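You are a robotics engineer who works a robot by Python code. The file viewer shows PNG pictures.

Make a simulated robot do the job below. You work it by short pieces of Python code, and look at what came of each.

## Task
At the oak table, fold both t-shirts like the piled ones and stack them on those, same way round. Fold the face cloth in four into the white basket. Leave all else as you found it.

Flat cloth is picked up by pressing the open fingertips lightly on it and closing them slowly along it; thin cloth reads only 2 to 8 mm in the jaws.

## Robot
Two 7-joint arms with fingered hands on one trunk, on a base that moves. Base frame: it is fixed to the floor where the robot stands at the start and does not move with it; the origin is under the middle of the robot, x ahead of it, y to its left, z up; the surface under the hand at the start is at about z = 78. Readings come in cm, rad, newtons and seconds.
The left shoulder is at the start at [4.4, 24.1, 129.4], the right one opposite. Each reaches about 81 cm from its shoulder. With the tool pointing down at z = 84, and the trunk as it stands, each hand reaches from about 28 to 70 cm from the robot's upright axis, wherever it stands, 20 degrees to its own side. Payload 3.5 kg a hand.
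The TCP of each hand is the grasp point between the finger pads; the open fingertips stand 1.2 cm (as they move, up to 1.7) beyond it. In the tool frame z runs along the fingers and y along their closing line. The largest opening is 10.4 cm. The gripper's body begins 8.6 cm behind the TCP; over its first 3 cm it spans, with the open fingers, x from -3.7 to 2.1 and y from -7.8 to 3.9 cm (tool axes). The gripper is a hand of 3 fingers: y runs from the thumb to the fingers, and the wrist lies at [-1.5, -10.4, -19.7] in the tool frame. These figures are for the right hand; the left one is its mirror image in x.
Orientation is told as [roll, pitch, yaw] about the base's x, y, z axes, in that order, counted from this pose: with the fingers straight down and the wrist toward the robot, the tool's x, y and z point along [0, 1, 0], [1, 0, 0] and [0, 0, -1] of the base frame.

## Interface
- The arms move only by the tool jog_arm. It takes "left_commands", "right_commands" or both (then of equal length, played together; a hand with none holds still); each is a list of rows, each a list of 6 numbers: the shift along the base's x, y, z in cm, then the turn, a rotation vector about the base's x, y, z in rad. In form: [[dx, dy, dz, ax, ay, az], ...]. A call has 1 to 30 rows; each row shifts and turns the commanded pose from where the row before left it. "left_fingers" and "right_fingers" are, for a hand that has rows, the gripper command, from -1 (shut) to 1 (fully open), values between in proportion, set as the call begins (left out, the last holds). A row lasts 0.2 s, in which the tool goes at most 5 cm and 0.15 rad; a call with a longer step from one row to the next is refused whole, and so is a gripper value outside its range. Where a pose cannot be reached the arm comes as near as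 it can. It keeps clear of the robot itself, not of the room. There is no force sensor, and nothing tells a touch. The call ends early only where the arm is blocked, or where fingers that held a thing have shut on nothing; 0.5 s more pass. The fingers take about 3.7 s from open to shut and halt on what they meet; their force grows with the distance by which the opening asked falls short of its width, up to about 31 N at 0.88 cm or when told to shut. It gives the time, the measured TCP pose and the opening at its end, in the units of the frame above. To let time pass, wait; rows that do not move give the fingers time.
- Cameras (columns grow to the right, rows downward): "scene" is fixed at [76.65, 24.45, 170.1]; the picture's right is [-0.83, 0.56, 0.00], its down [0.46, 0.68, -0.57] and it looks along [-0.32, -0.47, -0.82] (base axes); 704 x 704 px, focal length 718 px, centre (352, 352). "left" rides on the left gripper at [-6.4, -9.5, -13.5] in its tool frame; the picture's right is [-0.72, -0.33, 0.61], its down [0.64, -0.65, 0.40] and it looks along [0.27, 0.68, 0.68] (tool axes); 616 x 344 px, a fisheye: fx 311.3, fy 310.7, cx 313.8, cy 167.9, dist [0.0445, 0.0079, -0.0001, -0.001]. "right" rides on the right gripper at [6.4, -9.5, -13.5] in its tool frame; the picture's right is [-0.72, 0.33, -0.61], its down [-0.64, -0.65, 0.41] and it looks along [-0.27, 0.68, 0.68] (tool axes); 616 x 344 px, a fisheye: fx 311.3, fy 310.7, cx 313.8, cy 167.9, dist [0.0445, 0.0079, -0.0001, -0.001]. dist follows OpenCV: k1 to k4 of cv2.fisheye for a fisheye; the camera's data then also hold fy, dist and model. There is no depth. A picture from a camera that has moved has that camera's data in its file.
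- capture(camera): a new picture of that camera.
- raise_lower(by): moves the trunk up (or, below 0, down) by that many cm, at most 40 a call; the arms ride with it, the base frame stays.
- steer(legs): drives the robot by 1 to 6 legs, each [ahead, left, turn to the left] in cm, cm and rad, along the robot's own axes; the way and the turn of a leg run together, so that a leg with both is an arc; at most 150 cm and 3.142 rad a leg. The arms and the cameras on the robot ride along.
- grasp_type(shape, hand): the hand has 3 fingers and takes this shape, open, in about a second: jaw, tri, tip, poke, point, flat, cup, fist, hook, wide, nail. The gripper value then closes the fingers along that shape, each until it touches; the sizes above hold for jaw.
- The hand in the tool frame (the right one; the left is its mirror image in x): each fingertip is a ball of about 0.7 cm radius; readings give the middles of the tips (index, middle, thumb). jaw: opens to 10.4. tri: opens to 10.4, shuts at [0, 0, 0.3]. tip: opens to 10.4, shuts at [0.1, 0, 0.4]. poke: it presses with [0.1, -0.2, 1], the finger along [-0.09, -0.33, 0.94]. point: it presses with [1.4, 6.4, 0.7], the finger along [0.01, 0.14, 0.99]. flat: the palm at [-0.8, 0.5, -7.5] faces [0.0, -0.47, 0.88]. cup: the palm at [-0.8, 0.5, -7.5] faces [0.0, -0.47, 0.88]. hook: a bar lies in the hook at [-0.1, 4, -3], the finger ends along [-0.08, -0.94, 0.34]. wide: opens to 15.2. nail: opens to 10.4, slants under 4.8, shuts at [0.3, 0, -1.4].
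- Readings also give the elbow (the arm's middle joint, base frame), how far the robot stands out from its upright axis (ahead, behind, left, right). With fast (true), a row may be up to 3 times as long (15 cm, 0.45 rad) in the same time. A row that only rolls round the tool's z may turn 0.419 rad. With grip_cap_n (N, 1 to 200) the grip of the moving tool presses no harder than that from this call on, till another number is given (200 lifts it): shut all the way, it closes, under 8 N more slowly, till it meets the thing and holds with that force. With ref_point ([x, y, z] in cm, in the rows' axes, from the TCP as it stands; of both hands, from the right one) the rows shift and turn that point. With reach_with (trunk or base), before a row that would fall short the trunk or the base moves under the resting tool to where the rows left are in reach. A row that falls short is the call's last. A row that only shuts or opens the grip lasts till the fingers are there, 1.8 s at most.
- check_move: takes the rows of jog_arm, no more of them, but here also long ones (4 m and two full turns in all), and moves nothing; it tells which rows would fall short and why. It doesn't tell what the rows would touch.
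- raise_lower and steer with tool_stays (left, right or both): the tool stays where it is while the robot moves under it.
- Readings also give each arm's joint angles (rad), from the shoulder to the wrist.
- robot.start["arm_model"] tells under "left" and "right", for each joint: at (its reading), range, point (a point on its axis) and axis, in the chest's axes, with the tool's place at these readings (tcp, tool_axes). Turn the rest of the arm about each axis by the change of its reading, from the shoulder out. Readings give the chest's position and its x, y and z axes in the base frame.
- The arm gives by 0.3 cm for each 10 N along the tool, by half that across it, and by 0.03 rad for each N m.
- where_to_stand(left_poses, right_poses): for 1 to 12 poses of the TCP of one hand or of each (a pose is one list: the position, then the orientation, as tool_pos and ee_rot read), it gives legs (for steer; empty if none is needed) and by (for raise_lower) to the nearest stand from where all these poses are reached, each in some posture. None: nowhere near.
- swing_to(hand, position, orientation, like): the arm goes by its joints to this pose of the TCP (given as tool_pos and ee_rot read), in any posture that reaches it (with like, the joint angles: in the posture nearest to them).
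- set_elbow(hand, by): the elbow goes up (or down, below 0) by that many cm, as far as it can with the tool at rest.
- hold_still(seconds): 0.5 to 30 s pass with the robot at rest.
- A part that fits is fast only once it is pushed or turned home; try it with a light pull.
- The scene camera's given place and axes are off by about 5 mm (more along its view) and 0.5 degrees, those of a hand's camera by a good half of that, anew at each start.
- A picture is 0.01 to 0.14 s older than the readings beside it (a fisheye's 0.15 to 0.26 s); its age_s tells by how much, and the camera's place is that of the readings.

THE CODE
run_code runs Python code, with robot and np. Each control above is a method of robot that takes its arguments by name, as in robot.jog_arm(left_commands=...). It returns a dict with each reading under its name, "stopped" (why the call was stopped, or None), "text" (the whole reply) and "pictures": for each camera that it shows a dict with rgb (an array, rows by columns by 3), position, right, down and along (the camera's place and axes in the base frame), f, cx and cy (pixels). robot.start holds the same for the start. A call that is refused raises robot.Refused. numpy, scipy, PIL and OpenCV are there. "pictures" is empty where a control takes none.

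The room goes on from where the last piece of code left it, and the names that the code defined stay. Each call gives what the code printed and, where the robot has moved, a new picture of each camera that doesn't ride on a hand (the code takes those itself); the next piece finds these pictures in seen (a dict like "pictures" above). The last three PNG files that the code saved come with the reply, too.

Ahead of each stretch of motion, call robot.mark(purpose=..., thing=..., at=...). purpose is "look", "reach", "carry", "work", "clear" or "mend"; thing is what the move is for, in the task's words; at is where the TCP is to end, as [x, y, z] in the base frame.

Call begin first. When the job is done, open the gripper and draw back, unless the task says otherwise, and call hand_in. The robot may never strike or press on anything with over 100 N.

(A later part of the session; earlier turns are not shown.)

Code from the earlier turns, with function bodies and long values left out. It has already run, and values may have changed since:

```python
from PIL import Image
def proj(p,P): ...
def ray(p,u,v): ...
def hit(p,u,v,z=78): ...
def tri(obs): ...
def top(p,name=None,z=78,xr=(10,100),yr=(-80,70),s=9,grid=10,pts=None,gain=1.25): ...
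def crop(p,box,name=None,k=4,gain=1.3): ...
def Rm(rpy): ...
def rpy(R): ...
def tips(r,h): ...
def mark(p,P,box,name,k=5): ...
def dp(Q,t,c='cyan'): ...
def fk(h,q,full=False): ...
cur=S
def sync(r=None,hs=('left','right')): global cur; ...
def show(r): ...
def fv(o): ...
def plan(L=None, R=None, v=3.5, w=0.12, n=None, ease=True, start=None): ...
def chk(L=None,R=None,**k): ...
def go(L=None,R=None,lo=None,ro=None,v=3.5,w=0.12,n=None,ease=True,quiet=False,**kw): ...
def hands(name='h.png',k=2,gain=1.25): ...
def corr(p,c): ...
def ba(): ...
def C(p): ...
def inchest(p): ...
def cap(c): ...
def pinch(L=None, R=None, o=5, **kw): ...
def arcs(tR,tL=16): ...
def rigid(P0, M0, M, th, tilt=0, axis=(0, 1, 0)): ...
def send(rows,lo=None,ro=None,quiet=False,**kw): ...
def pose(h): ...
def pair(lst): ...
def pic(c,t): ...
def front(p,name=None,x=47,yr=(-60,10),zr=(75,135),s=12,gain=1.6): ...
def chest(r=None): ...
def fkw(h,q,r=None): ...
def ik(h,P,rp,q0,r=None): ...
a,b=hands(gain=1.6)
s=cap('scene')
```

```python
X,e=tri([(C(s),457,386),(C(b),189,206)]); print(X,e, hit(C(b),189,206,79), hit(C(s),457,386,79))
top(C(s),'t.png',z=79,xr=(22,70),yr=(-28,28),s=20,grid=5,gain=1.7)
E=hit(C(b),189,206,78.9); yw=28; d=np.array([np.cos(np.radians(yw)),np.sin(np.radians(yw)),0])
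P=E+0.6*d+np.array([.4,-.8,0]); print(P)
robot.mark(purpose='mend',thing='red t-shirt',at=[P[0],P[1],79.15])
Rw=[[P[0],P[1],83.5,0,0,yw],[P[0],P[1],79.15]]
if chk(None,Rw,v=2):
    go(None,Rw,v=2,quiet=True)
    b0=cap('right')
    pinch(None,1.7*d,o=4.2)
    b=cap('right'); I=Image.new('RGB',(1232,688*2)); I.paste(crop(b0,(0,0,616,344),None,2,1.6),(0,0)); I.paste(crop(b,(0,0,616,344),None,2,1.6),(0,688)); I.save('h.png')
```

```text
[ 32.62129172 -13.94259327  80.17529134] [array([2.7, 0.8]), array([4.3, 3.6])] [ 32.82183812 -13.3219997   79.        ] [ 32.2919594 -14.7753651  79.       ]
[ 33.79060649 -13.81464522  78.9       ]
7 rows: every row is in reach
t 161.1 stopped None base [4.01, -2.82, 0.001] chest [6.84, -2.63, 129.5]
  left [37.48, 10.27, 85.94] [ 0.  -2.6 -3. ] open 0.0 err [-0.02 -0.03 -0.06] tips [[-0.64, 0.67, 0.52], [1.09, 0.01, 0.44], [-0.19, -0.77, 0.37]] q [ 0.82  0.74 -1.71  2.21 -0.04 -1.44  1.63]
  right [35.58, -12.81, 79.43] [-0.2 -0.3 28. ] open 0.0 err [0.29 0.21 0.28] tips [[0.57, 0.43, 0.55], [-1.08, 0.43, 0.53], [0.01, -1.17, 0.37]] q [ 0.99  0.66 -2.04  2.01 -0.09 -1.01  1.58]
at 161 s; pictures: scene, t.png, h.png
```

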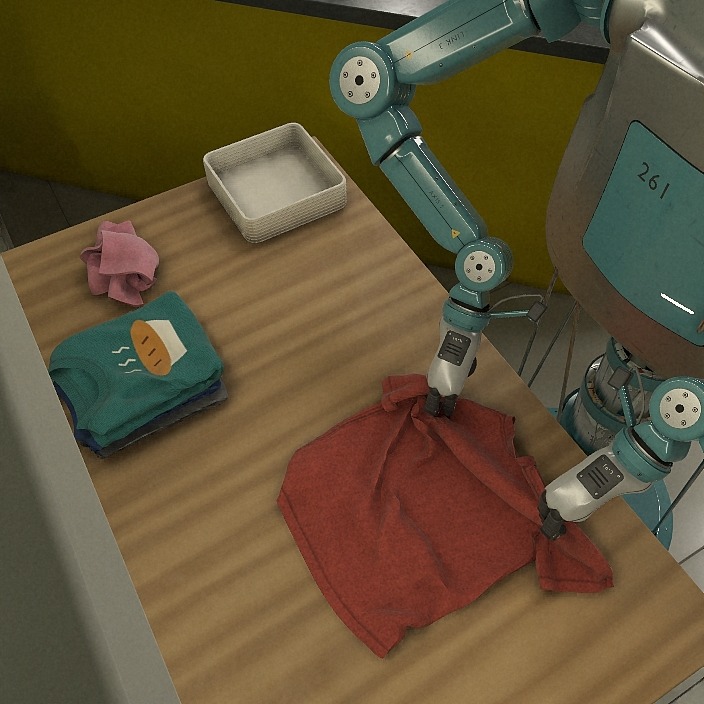

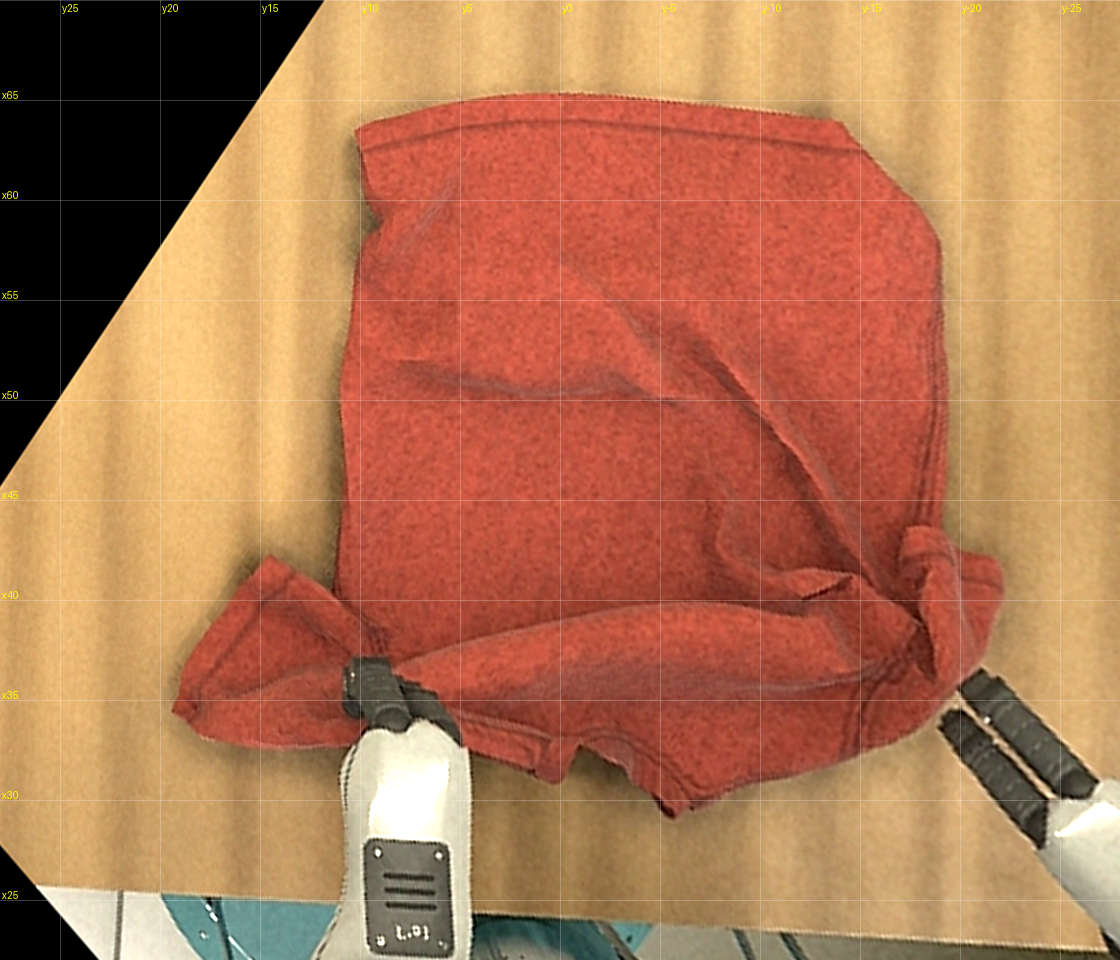

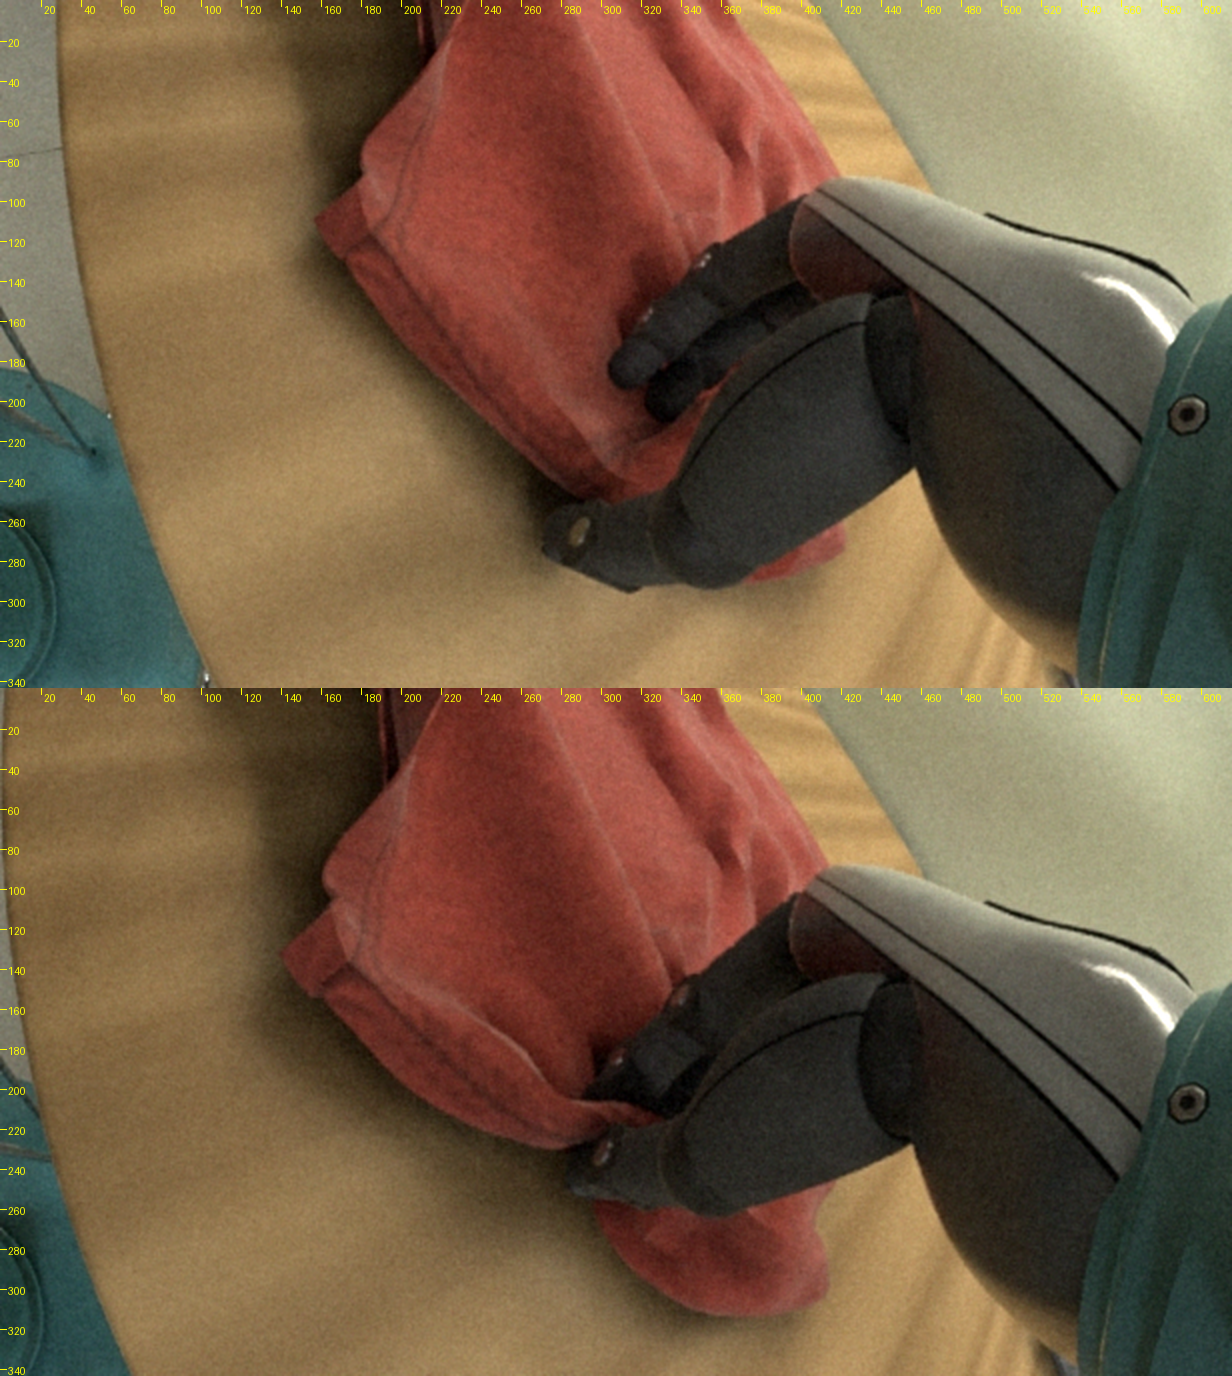

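```python
Lw=[[39,10.5,92,0,-5,-5],[46,10.7,105,0,-14,-8],[54,10.8,117,0,-24,-10],[59,10.8,124,0,-30,-10]]
Rw=[[37.6,-14,90,0,-4,20],[44.6,-14.6,105,0,-14,14],[52.6,-14.8,117,0,-24,10],[57.6,-14.8,124,0,-30,8]]
if chk(Lw,Rw,v=3.5):
    robot.mark(purpose='work',thing='red t-shirt',at=[59,10.8,124])
    go(Lw,Rw,v=3.5); print(cur['left_elbow'],cur['right_elbow'])
    a,b=hands(gain=1.5); s=cap('scene'); crop(s,(200,200,580,660),'a.png',k=3,gain=1.7)
```

```text
16 rows: every row is in reach
t 165.4 stopped None base [4.01, -2.83, 0.001] chest [6.81, -2.66, 129.54]
  left [59.03, 10.74, 123.96] [  0.  -30.1 -10. ] open 0.0 err [ 0.03 -0.06 -0.04] tips [[-0.64, 0.67, 0.52], [1.09, 0.01, 0.44], [-0.19, -0.77, 0.37]] q [ 1.54  0.79 -1.22  2.13  0.6  -1.33  1.15]
  right [57.7, -14.75, 123.97] [ -0.3 -30.    8.2] open 0.0 err [ 0.1   0.05 -0.03] tips [[0.61, 0.12, 0.32], [-1.21, 0.36, 0.5], [-0.13, -1.07, 0.48]] q [ 1.78  0.78 -1.49  2.18  0.62 -1.34  1.37]
[31.9, 40.9, 128.0] [32.2, -45.8, 132.9]
at 167 s; pictures: scene, h.png, a.png
```

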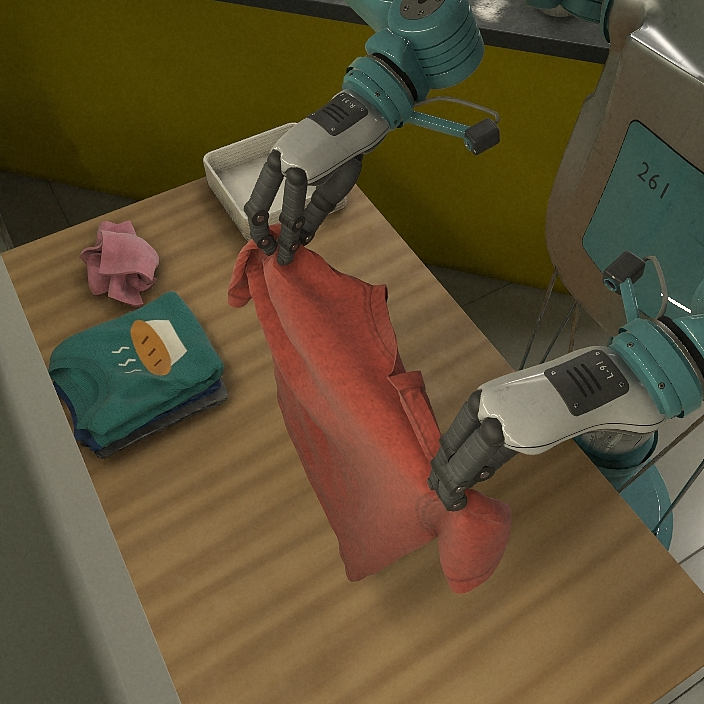

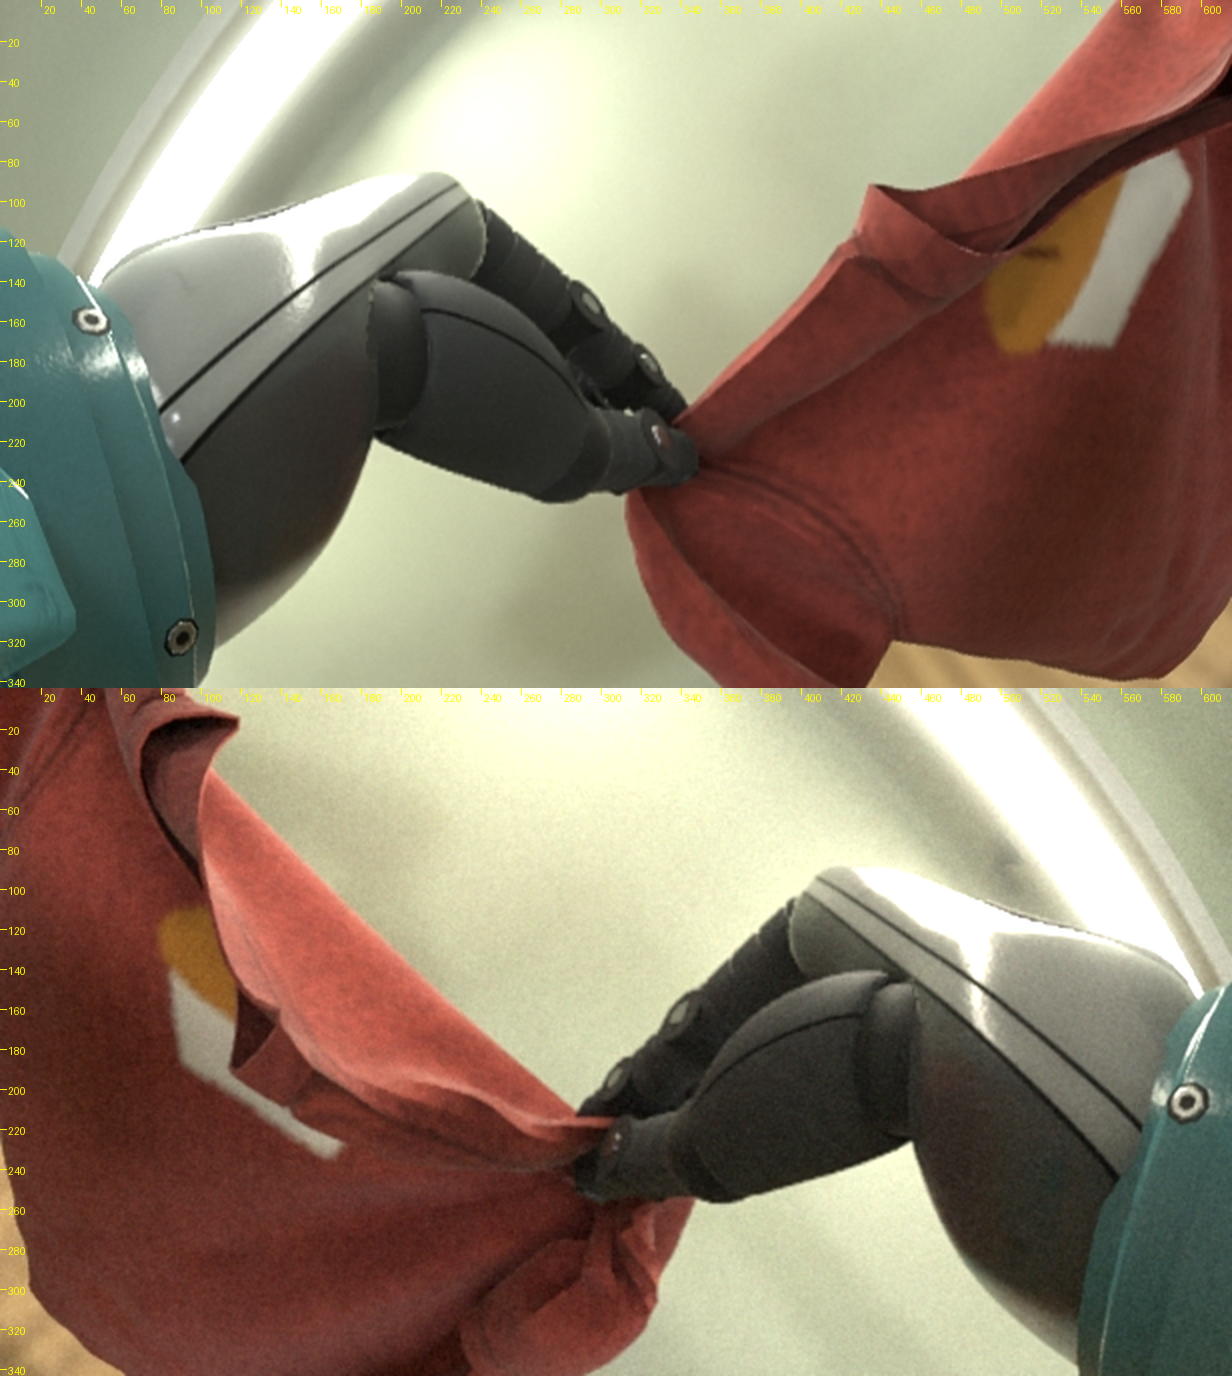

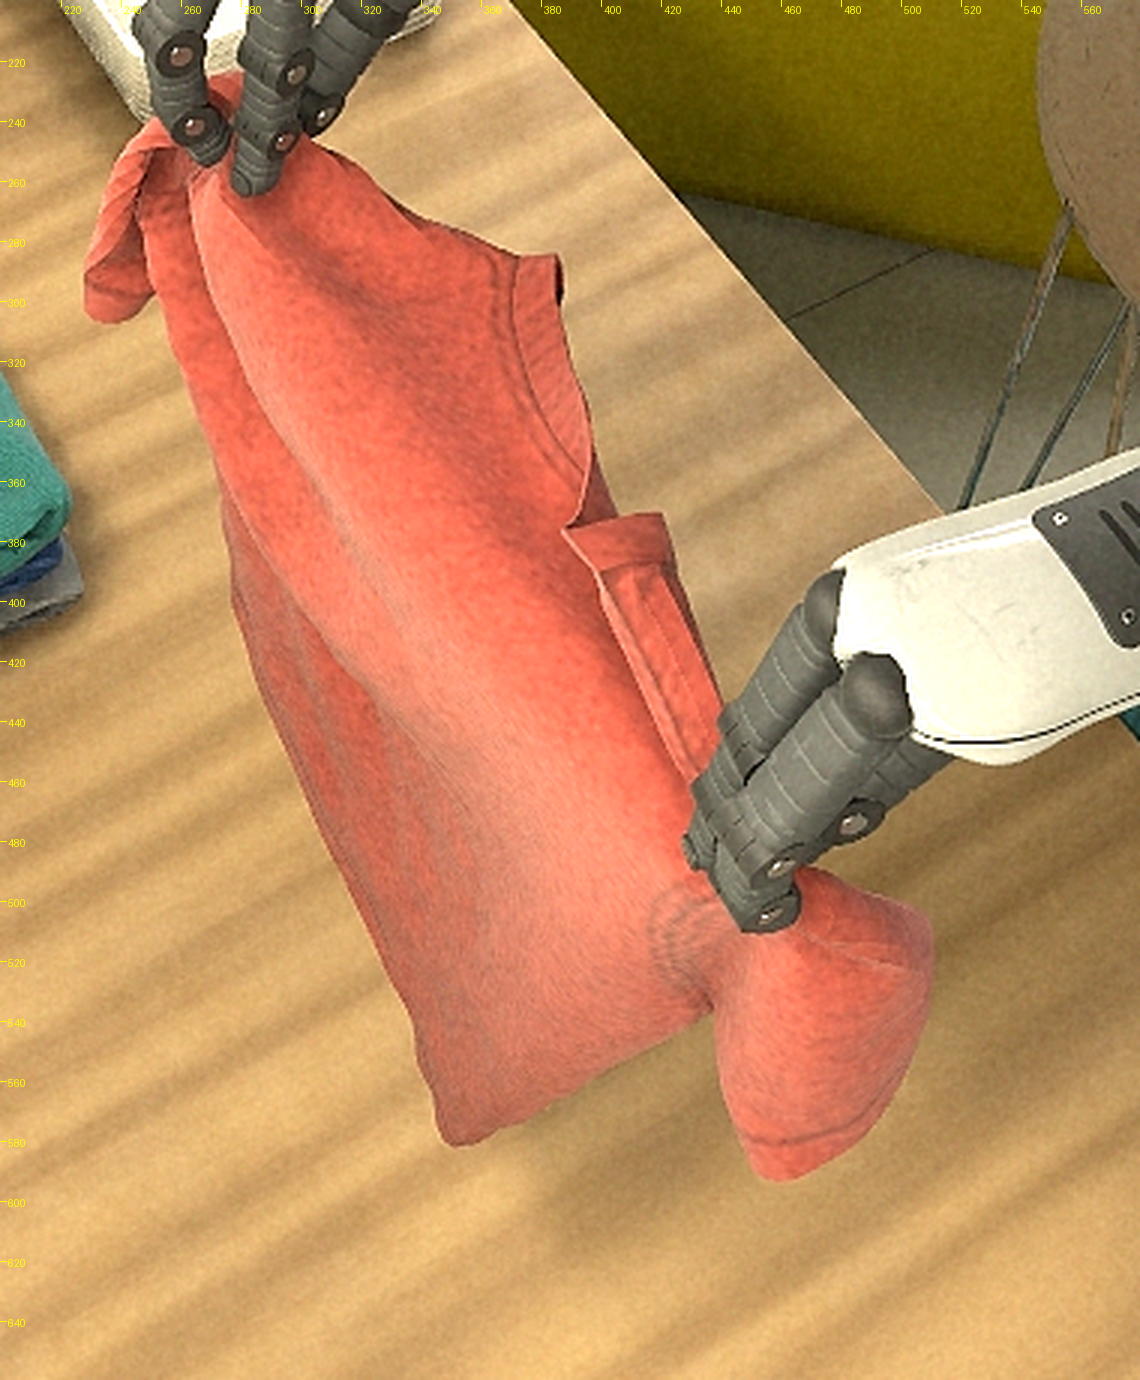

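```python
Lw=[[68,10.5,124,0,-34,-10],[77,9.8,123,0,-36,-10],[74,10,117.5,0,-32,-10],[60,10.8,104,0,-20,-14],[46,11.5,91.5,0,-8,-20],[33.5,12.2,84,0,0,-25]]
Rw=[[66.5,-16.2,124,0,-34,8],[75.5,-17,123,0,-36,8],[72.5,-16.8,117.5,0,-32,8],[58.5,-16,104,0,-20,12],[44.5,-15.3,91.5,0,-8,18],[32,-14.6,84,0,0,22]]
if chk(Lw,Rw,v=3.8):
    robot.mark(purpose='work',thing='red t-shirt',at=[33.5,12.2,84])
    go(Lw,Rw,v=3.8); print(cur['left_elbow'],cur['right_elbow'])
    a,b=hands(gain=1.5); s=cap('scene'); top(C(s),'t.png',z=79,xr=(22,78),yr=(-30,28),s=20,grid=5,gain=1.7)
```

```text
22 rows: every row is in reach
t 172.4 stopped None base [4.01, -2.82, 0.001] chest [6.82, -2.65, 129.6]
  left [33.43, 12.15, 83.9] [  0.1  -0.2 -25. ] open 0.0 err [-0.07 -0.05 -0.1 ] tips [[-0.58, 0.67, 0.49], [1.09, 0.01, 0.44], [-0.19, -0.77, 0.37]] q [ 0.7   0.93 -1.67  2.24 -0.07 -1.05  1.29]
  right [32.08, -14.44, 83.94] [-0.3 -0.2 22. ] open 0.0 err [ 0.08  0.16 -0.06] tips [[0.66, 0.06, 0.34], [-1.22, 0.29, 0.36], [-0.24, -1.03, 0.54]] q [ 0.9   0.78 -1.94  2.25 -0.12 -1.24  1.54]
[20.4, 44.0, 113.0] [25.4, -46.0, 112.9]
at 173 s; pictures: scene, h.png, t.png
```

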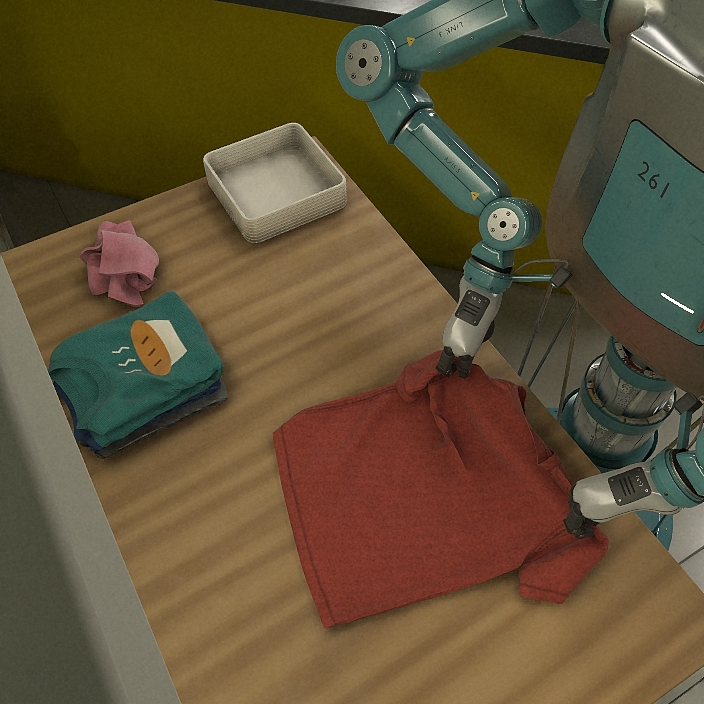

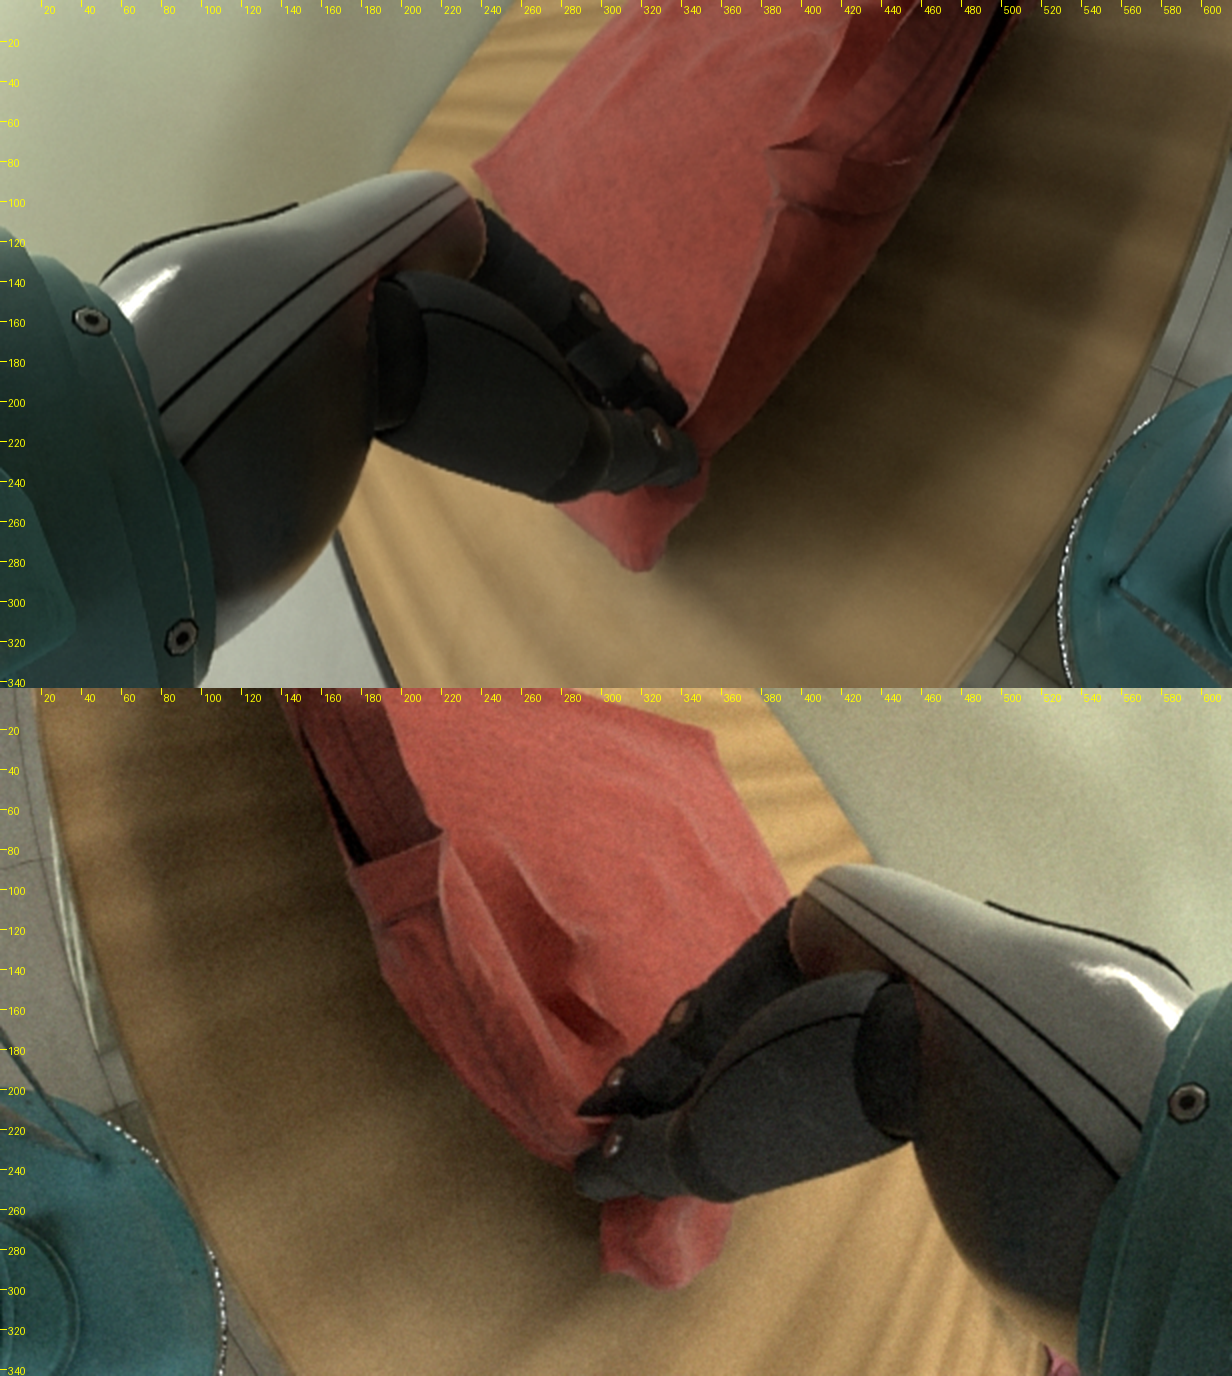

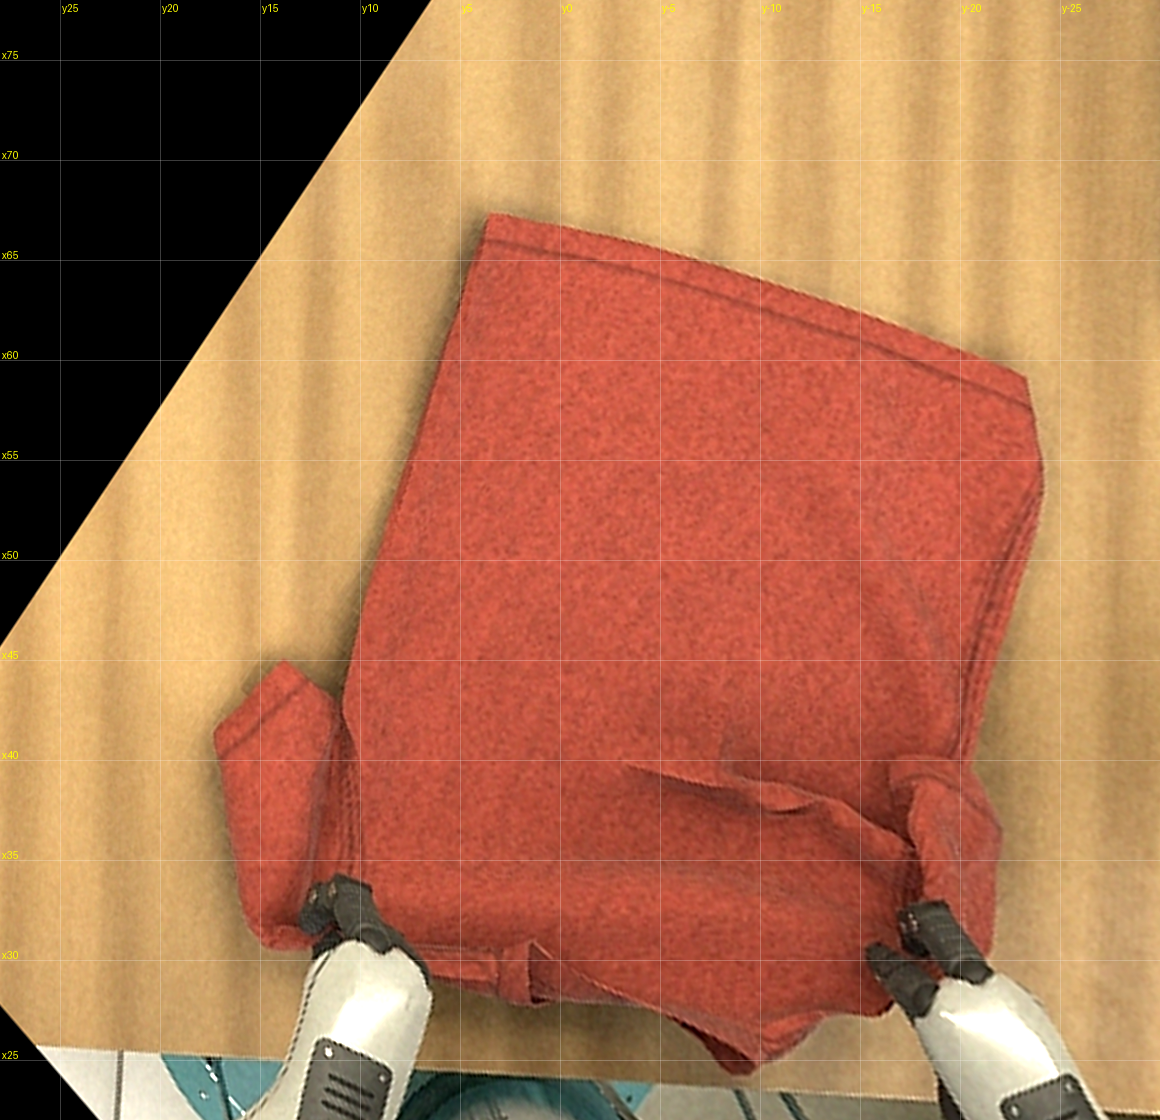

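```python
robot.mark(purpose='mend',thing='red t-shirt',at=[31,-17,87])
go([[33.3,12.2,82]],[[31.8,-14.7,81.3]],v=1.5,quiet=True)
go(None,[[31.6,-14.8,81.3],[30.3,-15.4,81.3],[30,-16.5,87,0,0,35]],ro=3.6,n=10)
a,b=hands(gain=1.6); s=cap('scene'); crop(s,(370,330,620,620),'a.png',k=4,gain=1.9); top(C(s),'t.png',z=79,xr=(20,72),yr=(-30,24),s=20,grid=5,gain=1.7)
```

```text
t 176.5 stopped None base [4.01, -2.82, 0.001] chest [6.83, -2.66, 129.57]
  left [33.33, 12.15, 81.93] [  0.1  -0.1 -25. ] open 0.0 err [ 0.03 -0.05 -0.07] tips [[-0.61, 0.63, 0.56], [1.09, 0.01, 0.44], [-0.19, -0.77, 0.37]] q [ 0.67  0.91 -1.67  2.17 -0.11 -1.01  1.31]
  right [30.09, -16.44, 86.94] [-0.4  0.  34.9] open 3.58 err [ 0.09  0.06 -0.06] tips [[0.62, 2.52, 0.36], [-1.08, 2.57, 0.37], [0.0, -2.54, 0.28]] q [ 1.03  0.94 -2.05  2.4  -0.1  -1.07  1.38]
at 177 s; pictures: scene, h.png, a.png, t.png
```

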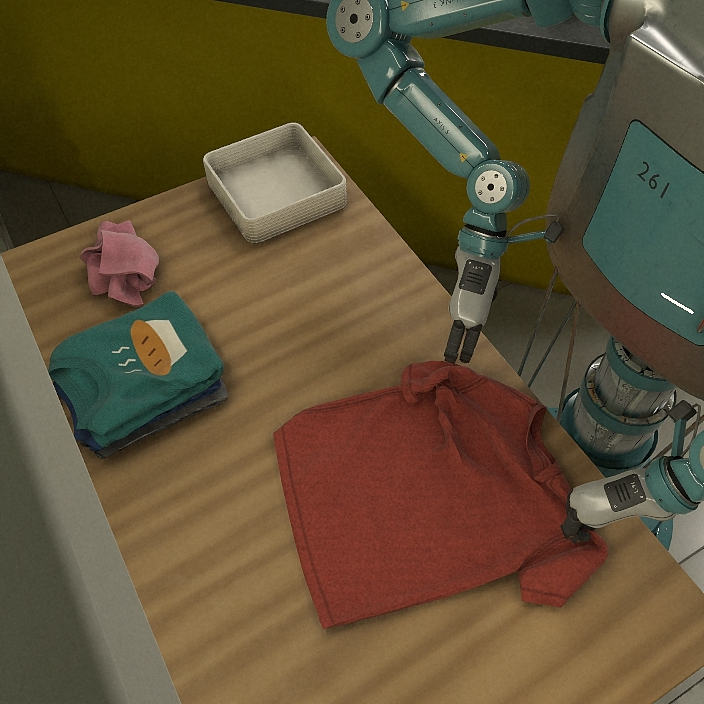

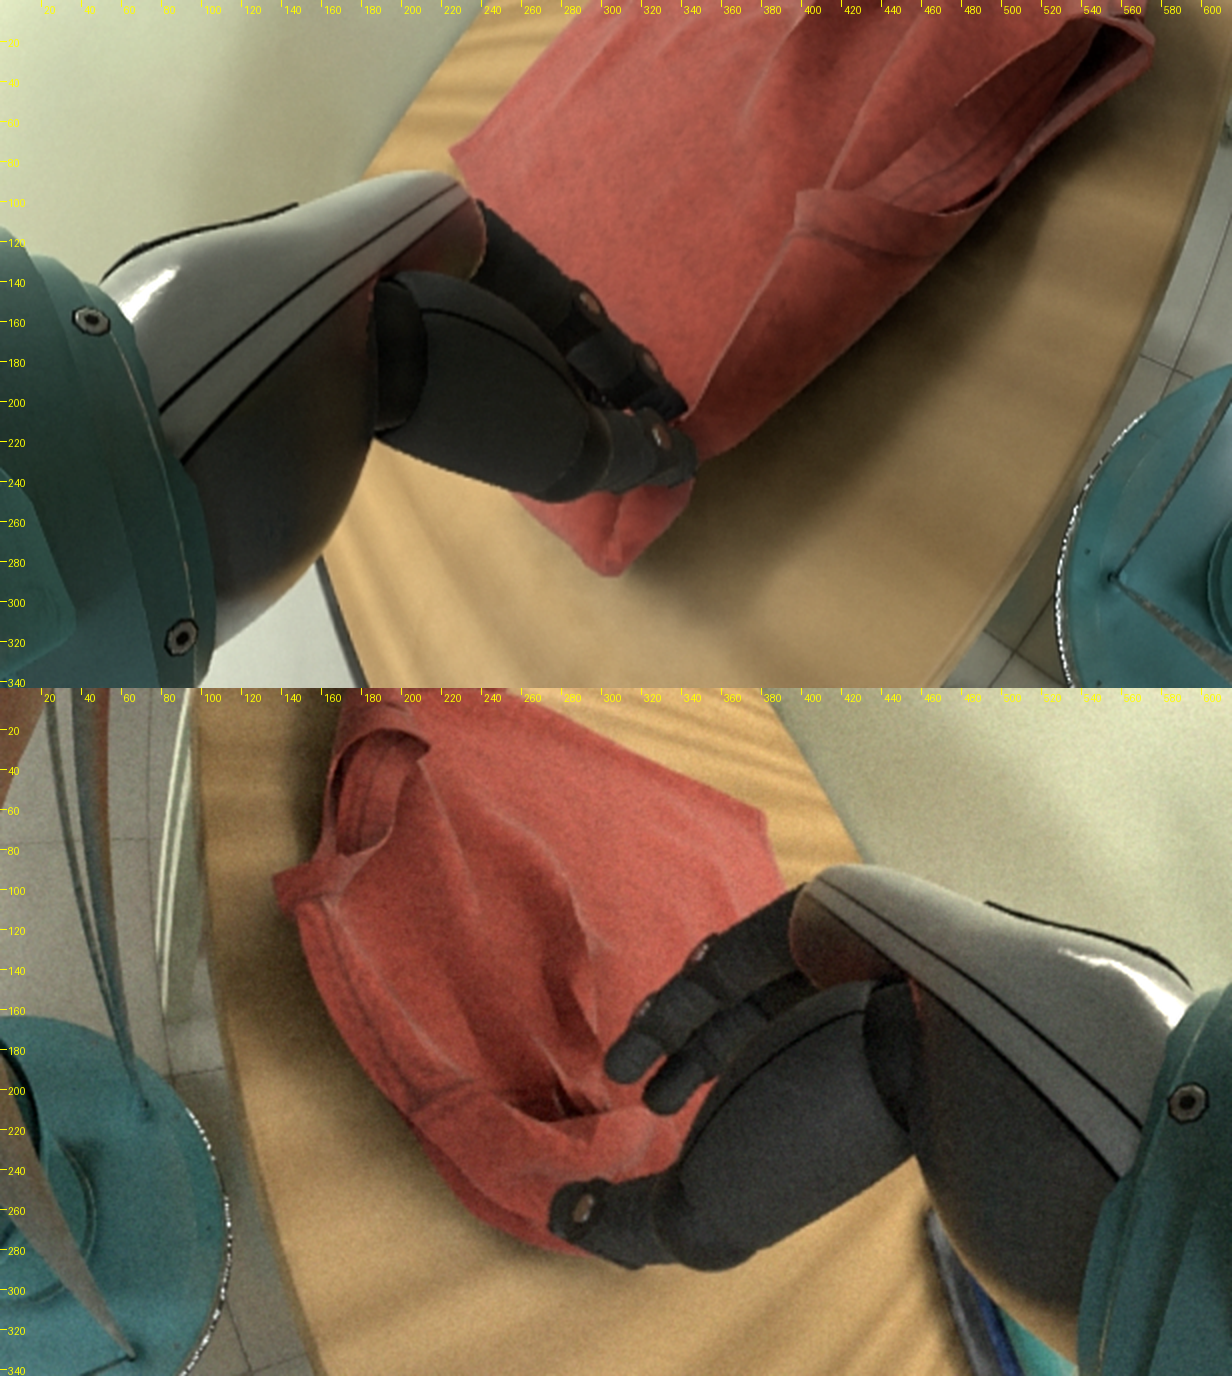

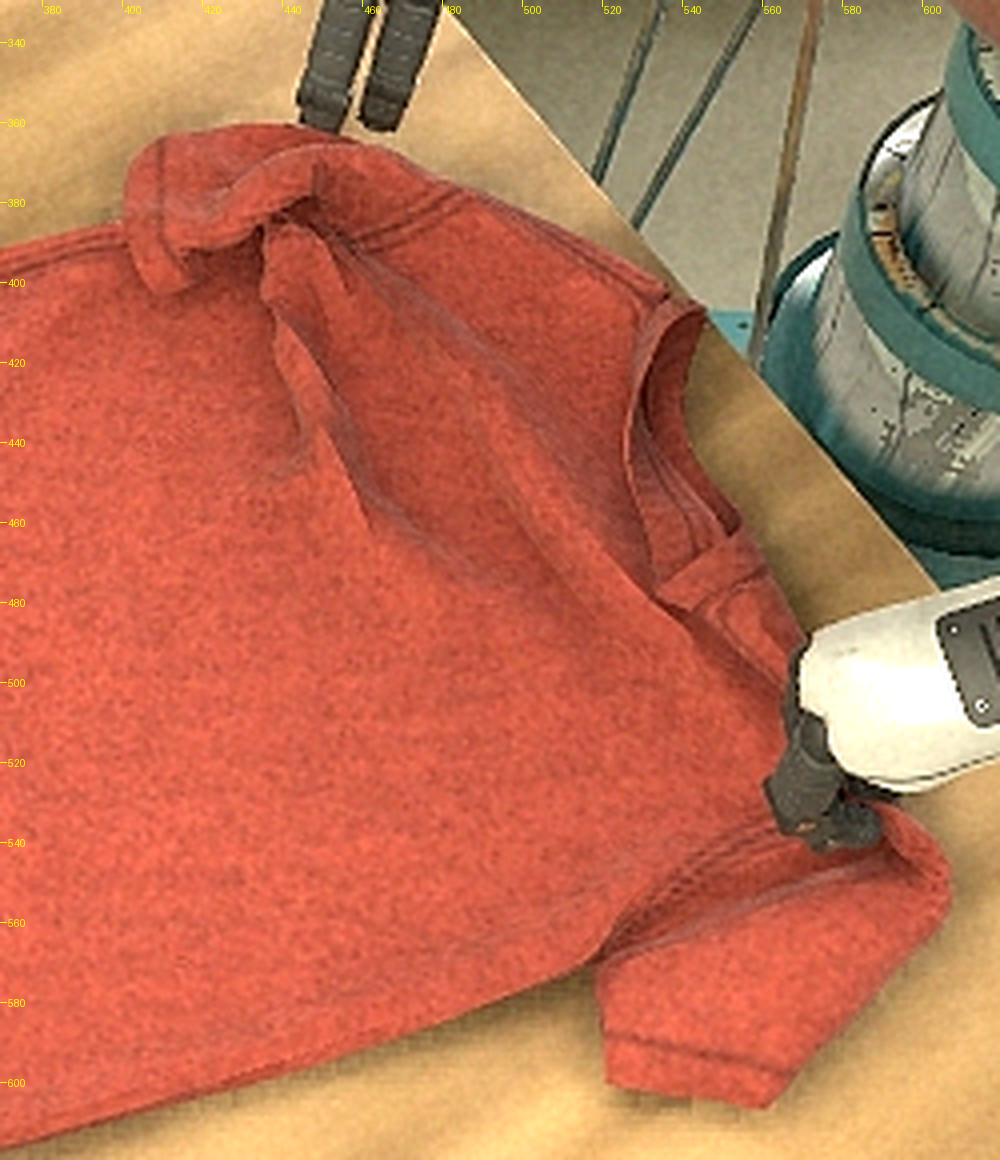

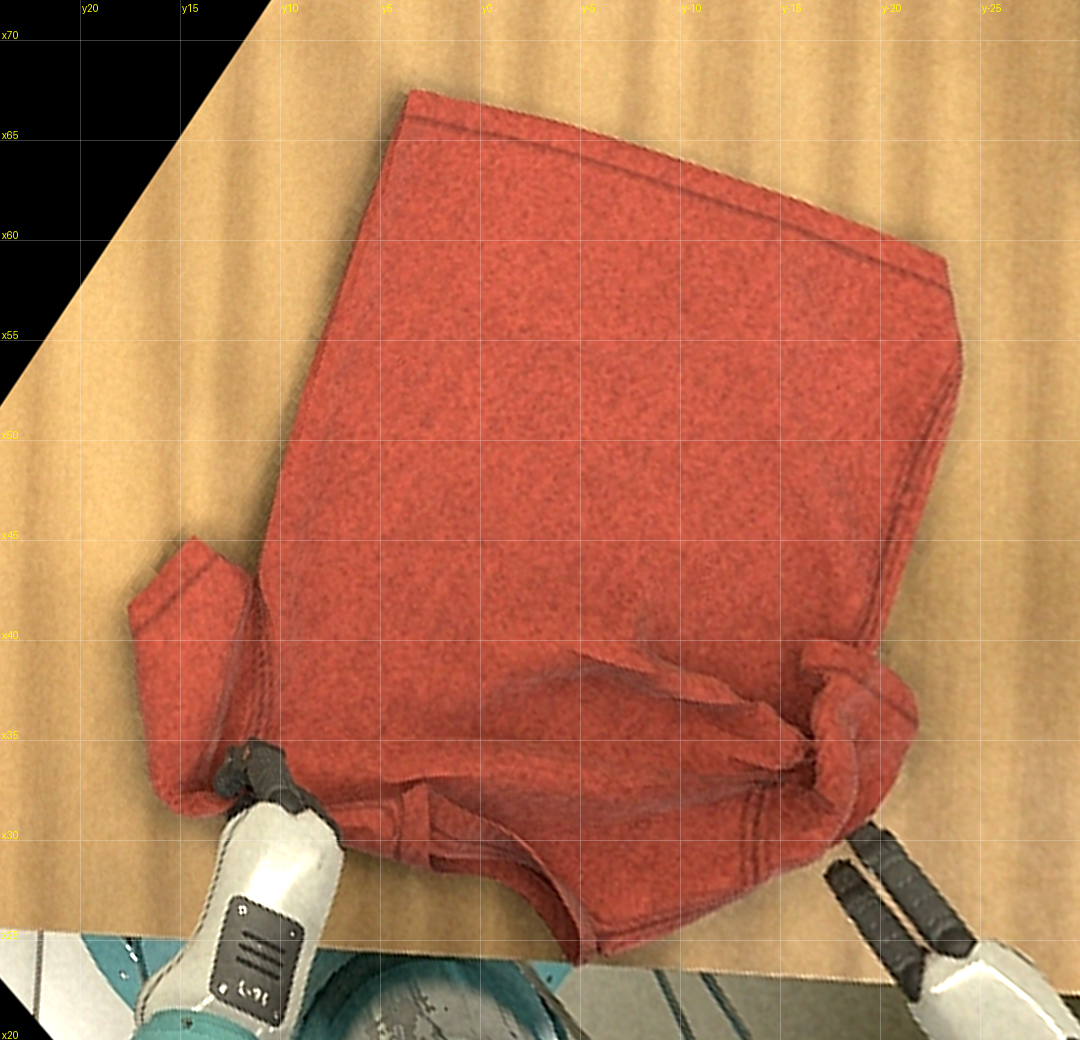

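```python
ims=[cap('scene')['rgb'].astype(float) for i in range(6)]; sm=dict(s); sm['rgb']=np.mean(ims,0).astype(np.uint8)
crop(sm,(385,345,505,455),'a.png',k=11,gain=2.2)
crop(b,(170,150,370,310),'b.png',k=6,gain=1.8)
pp=pic('right',165.4); crop(pp,(200,190,370,344),'c.png',k=6,gain=2.4)
```

```text
at 177 s; pictures: a.png, b.png, c.png
```

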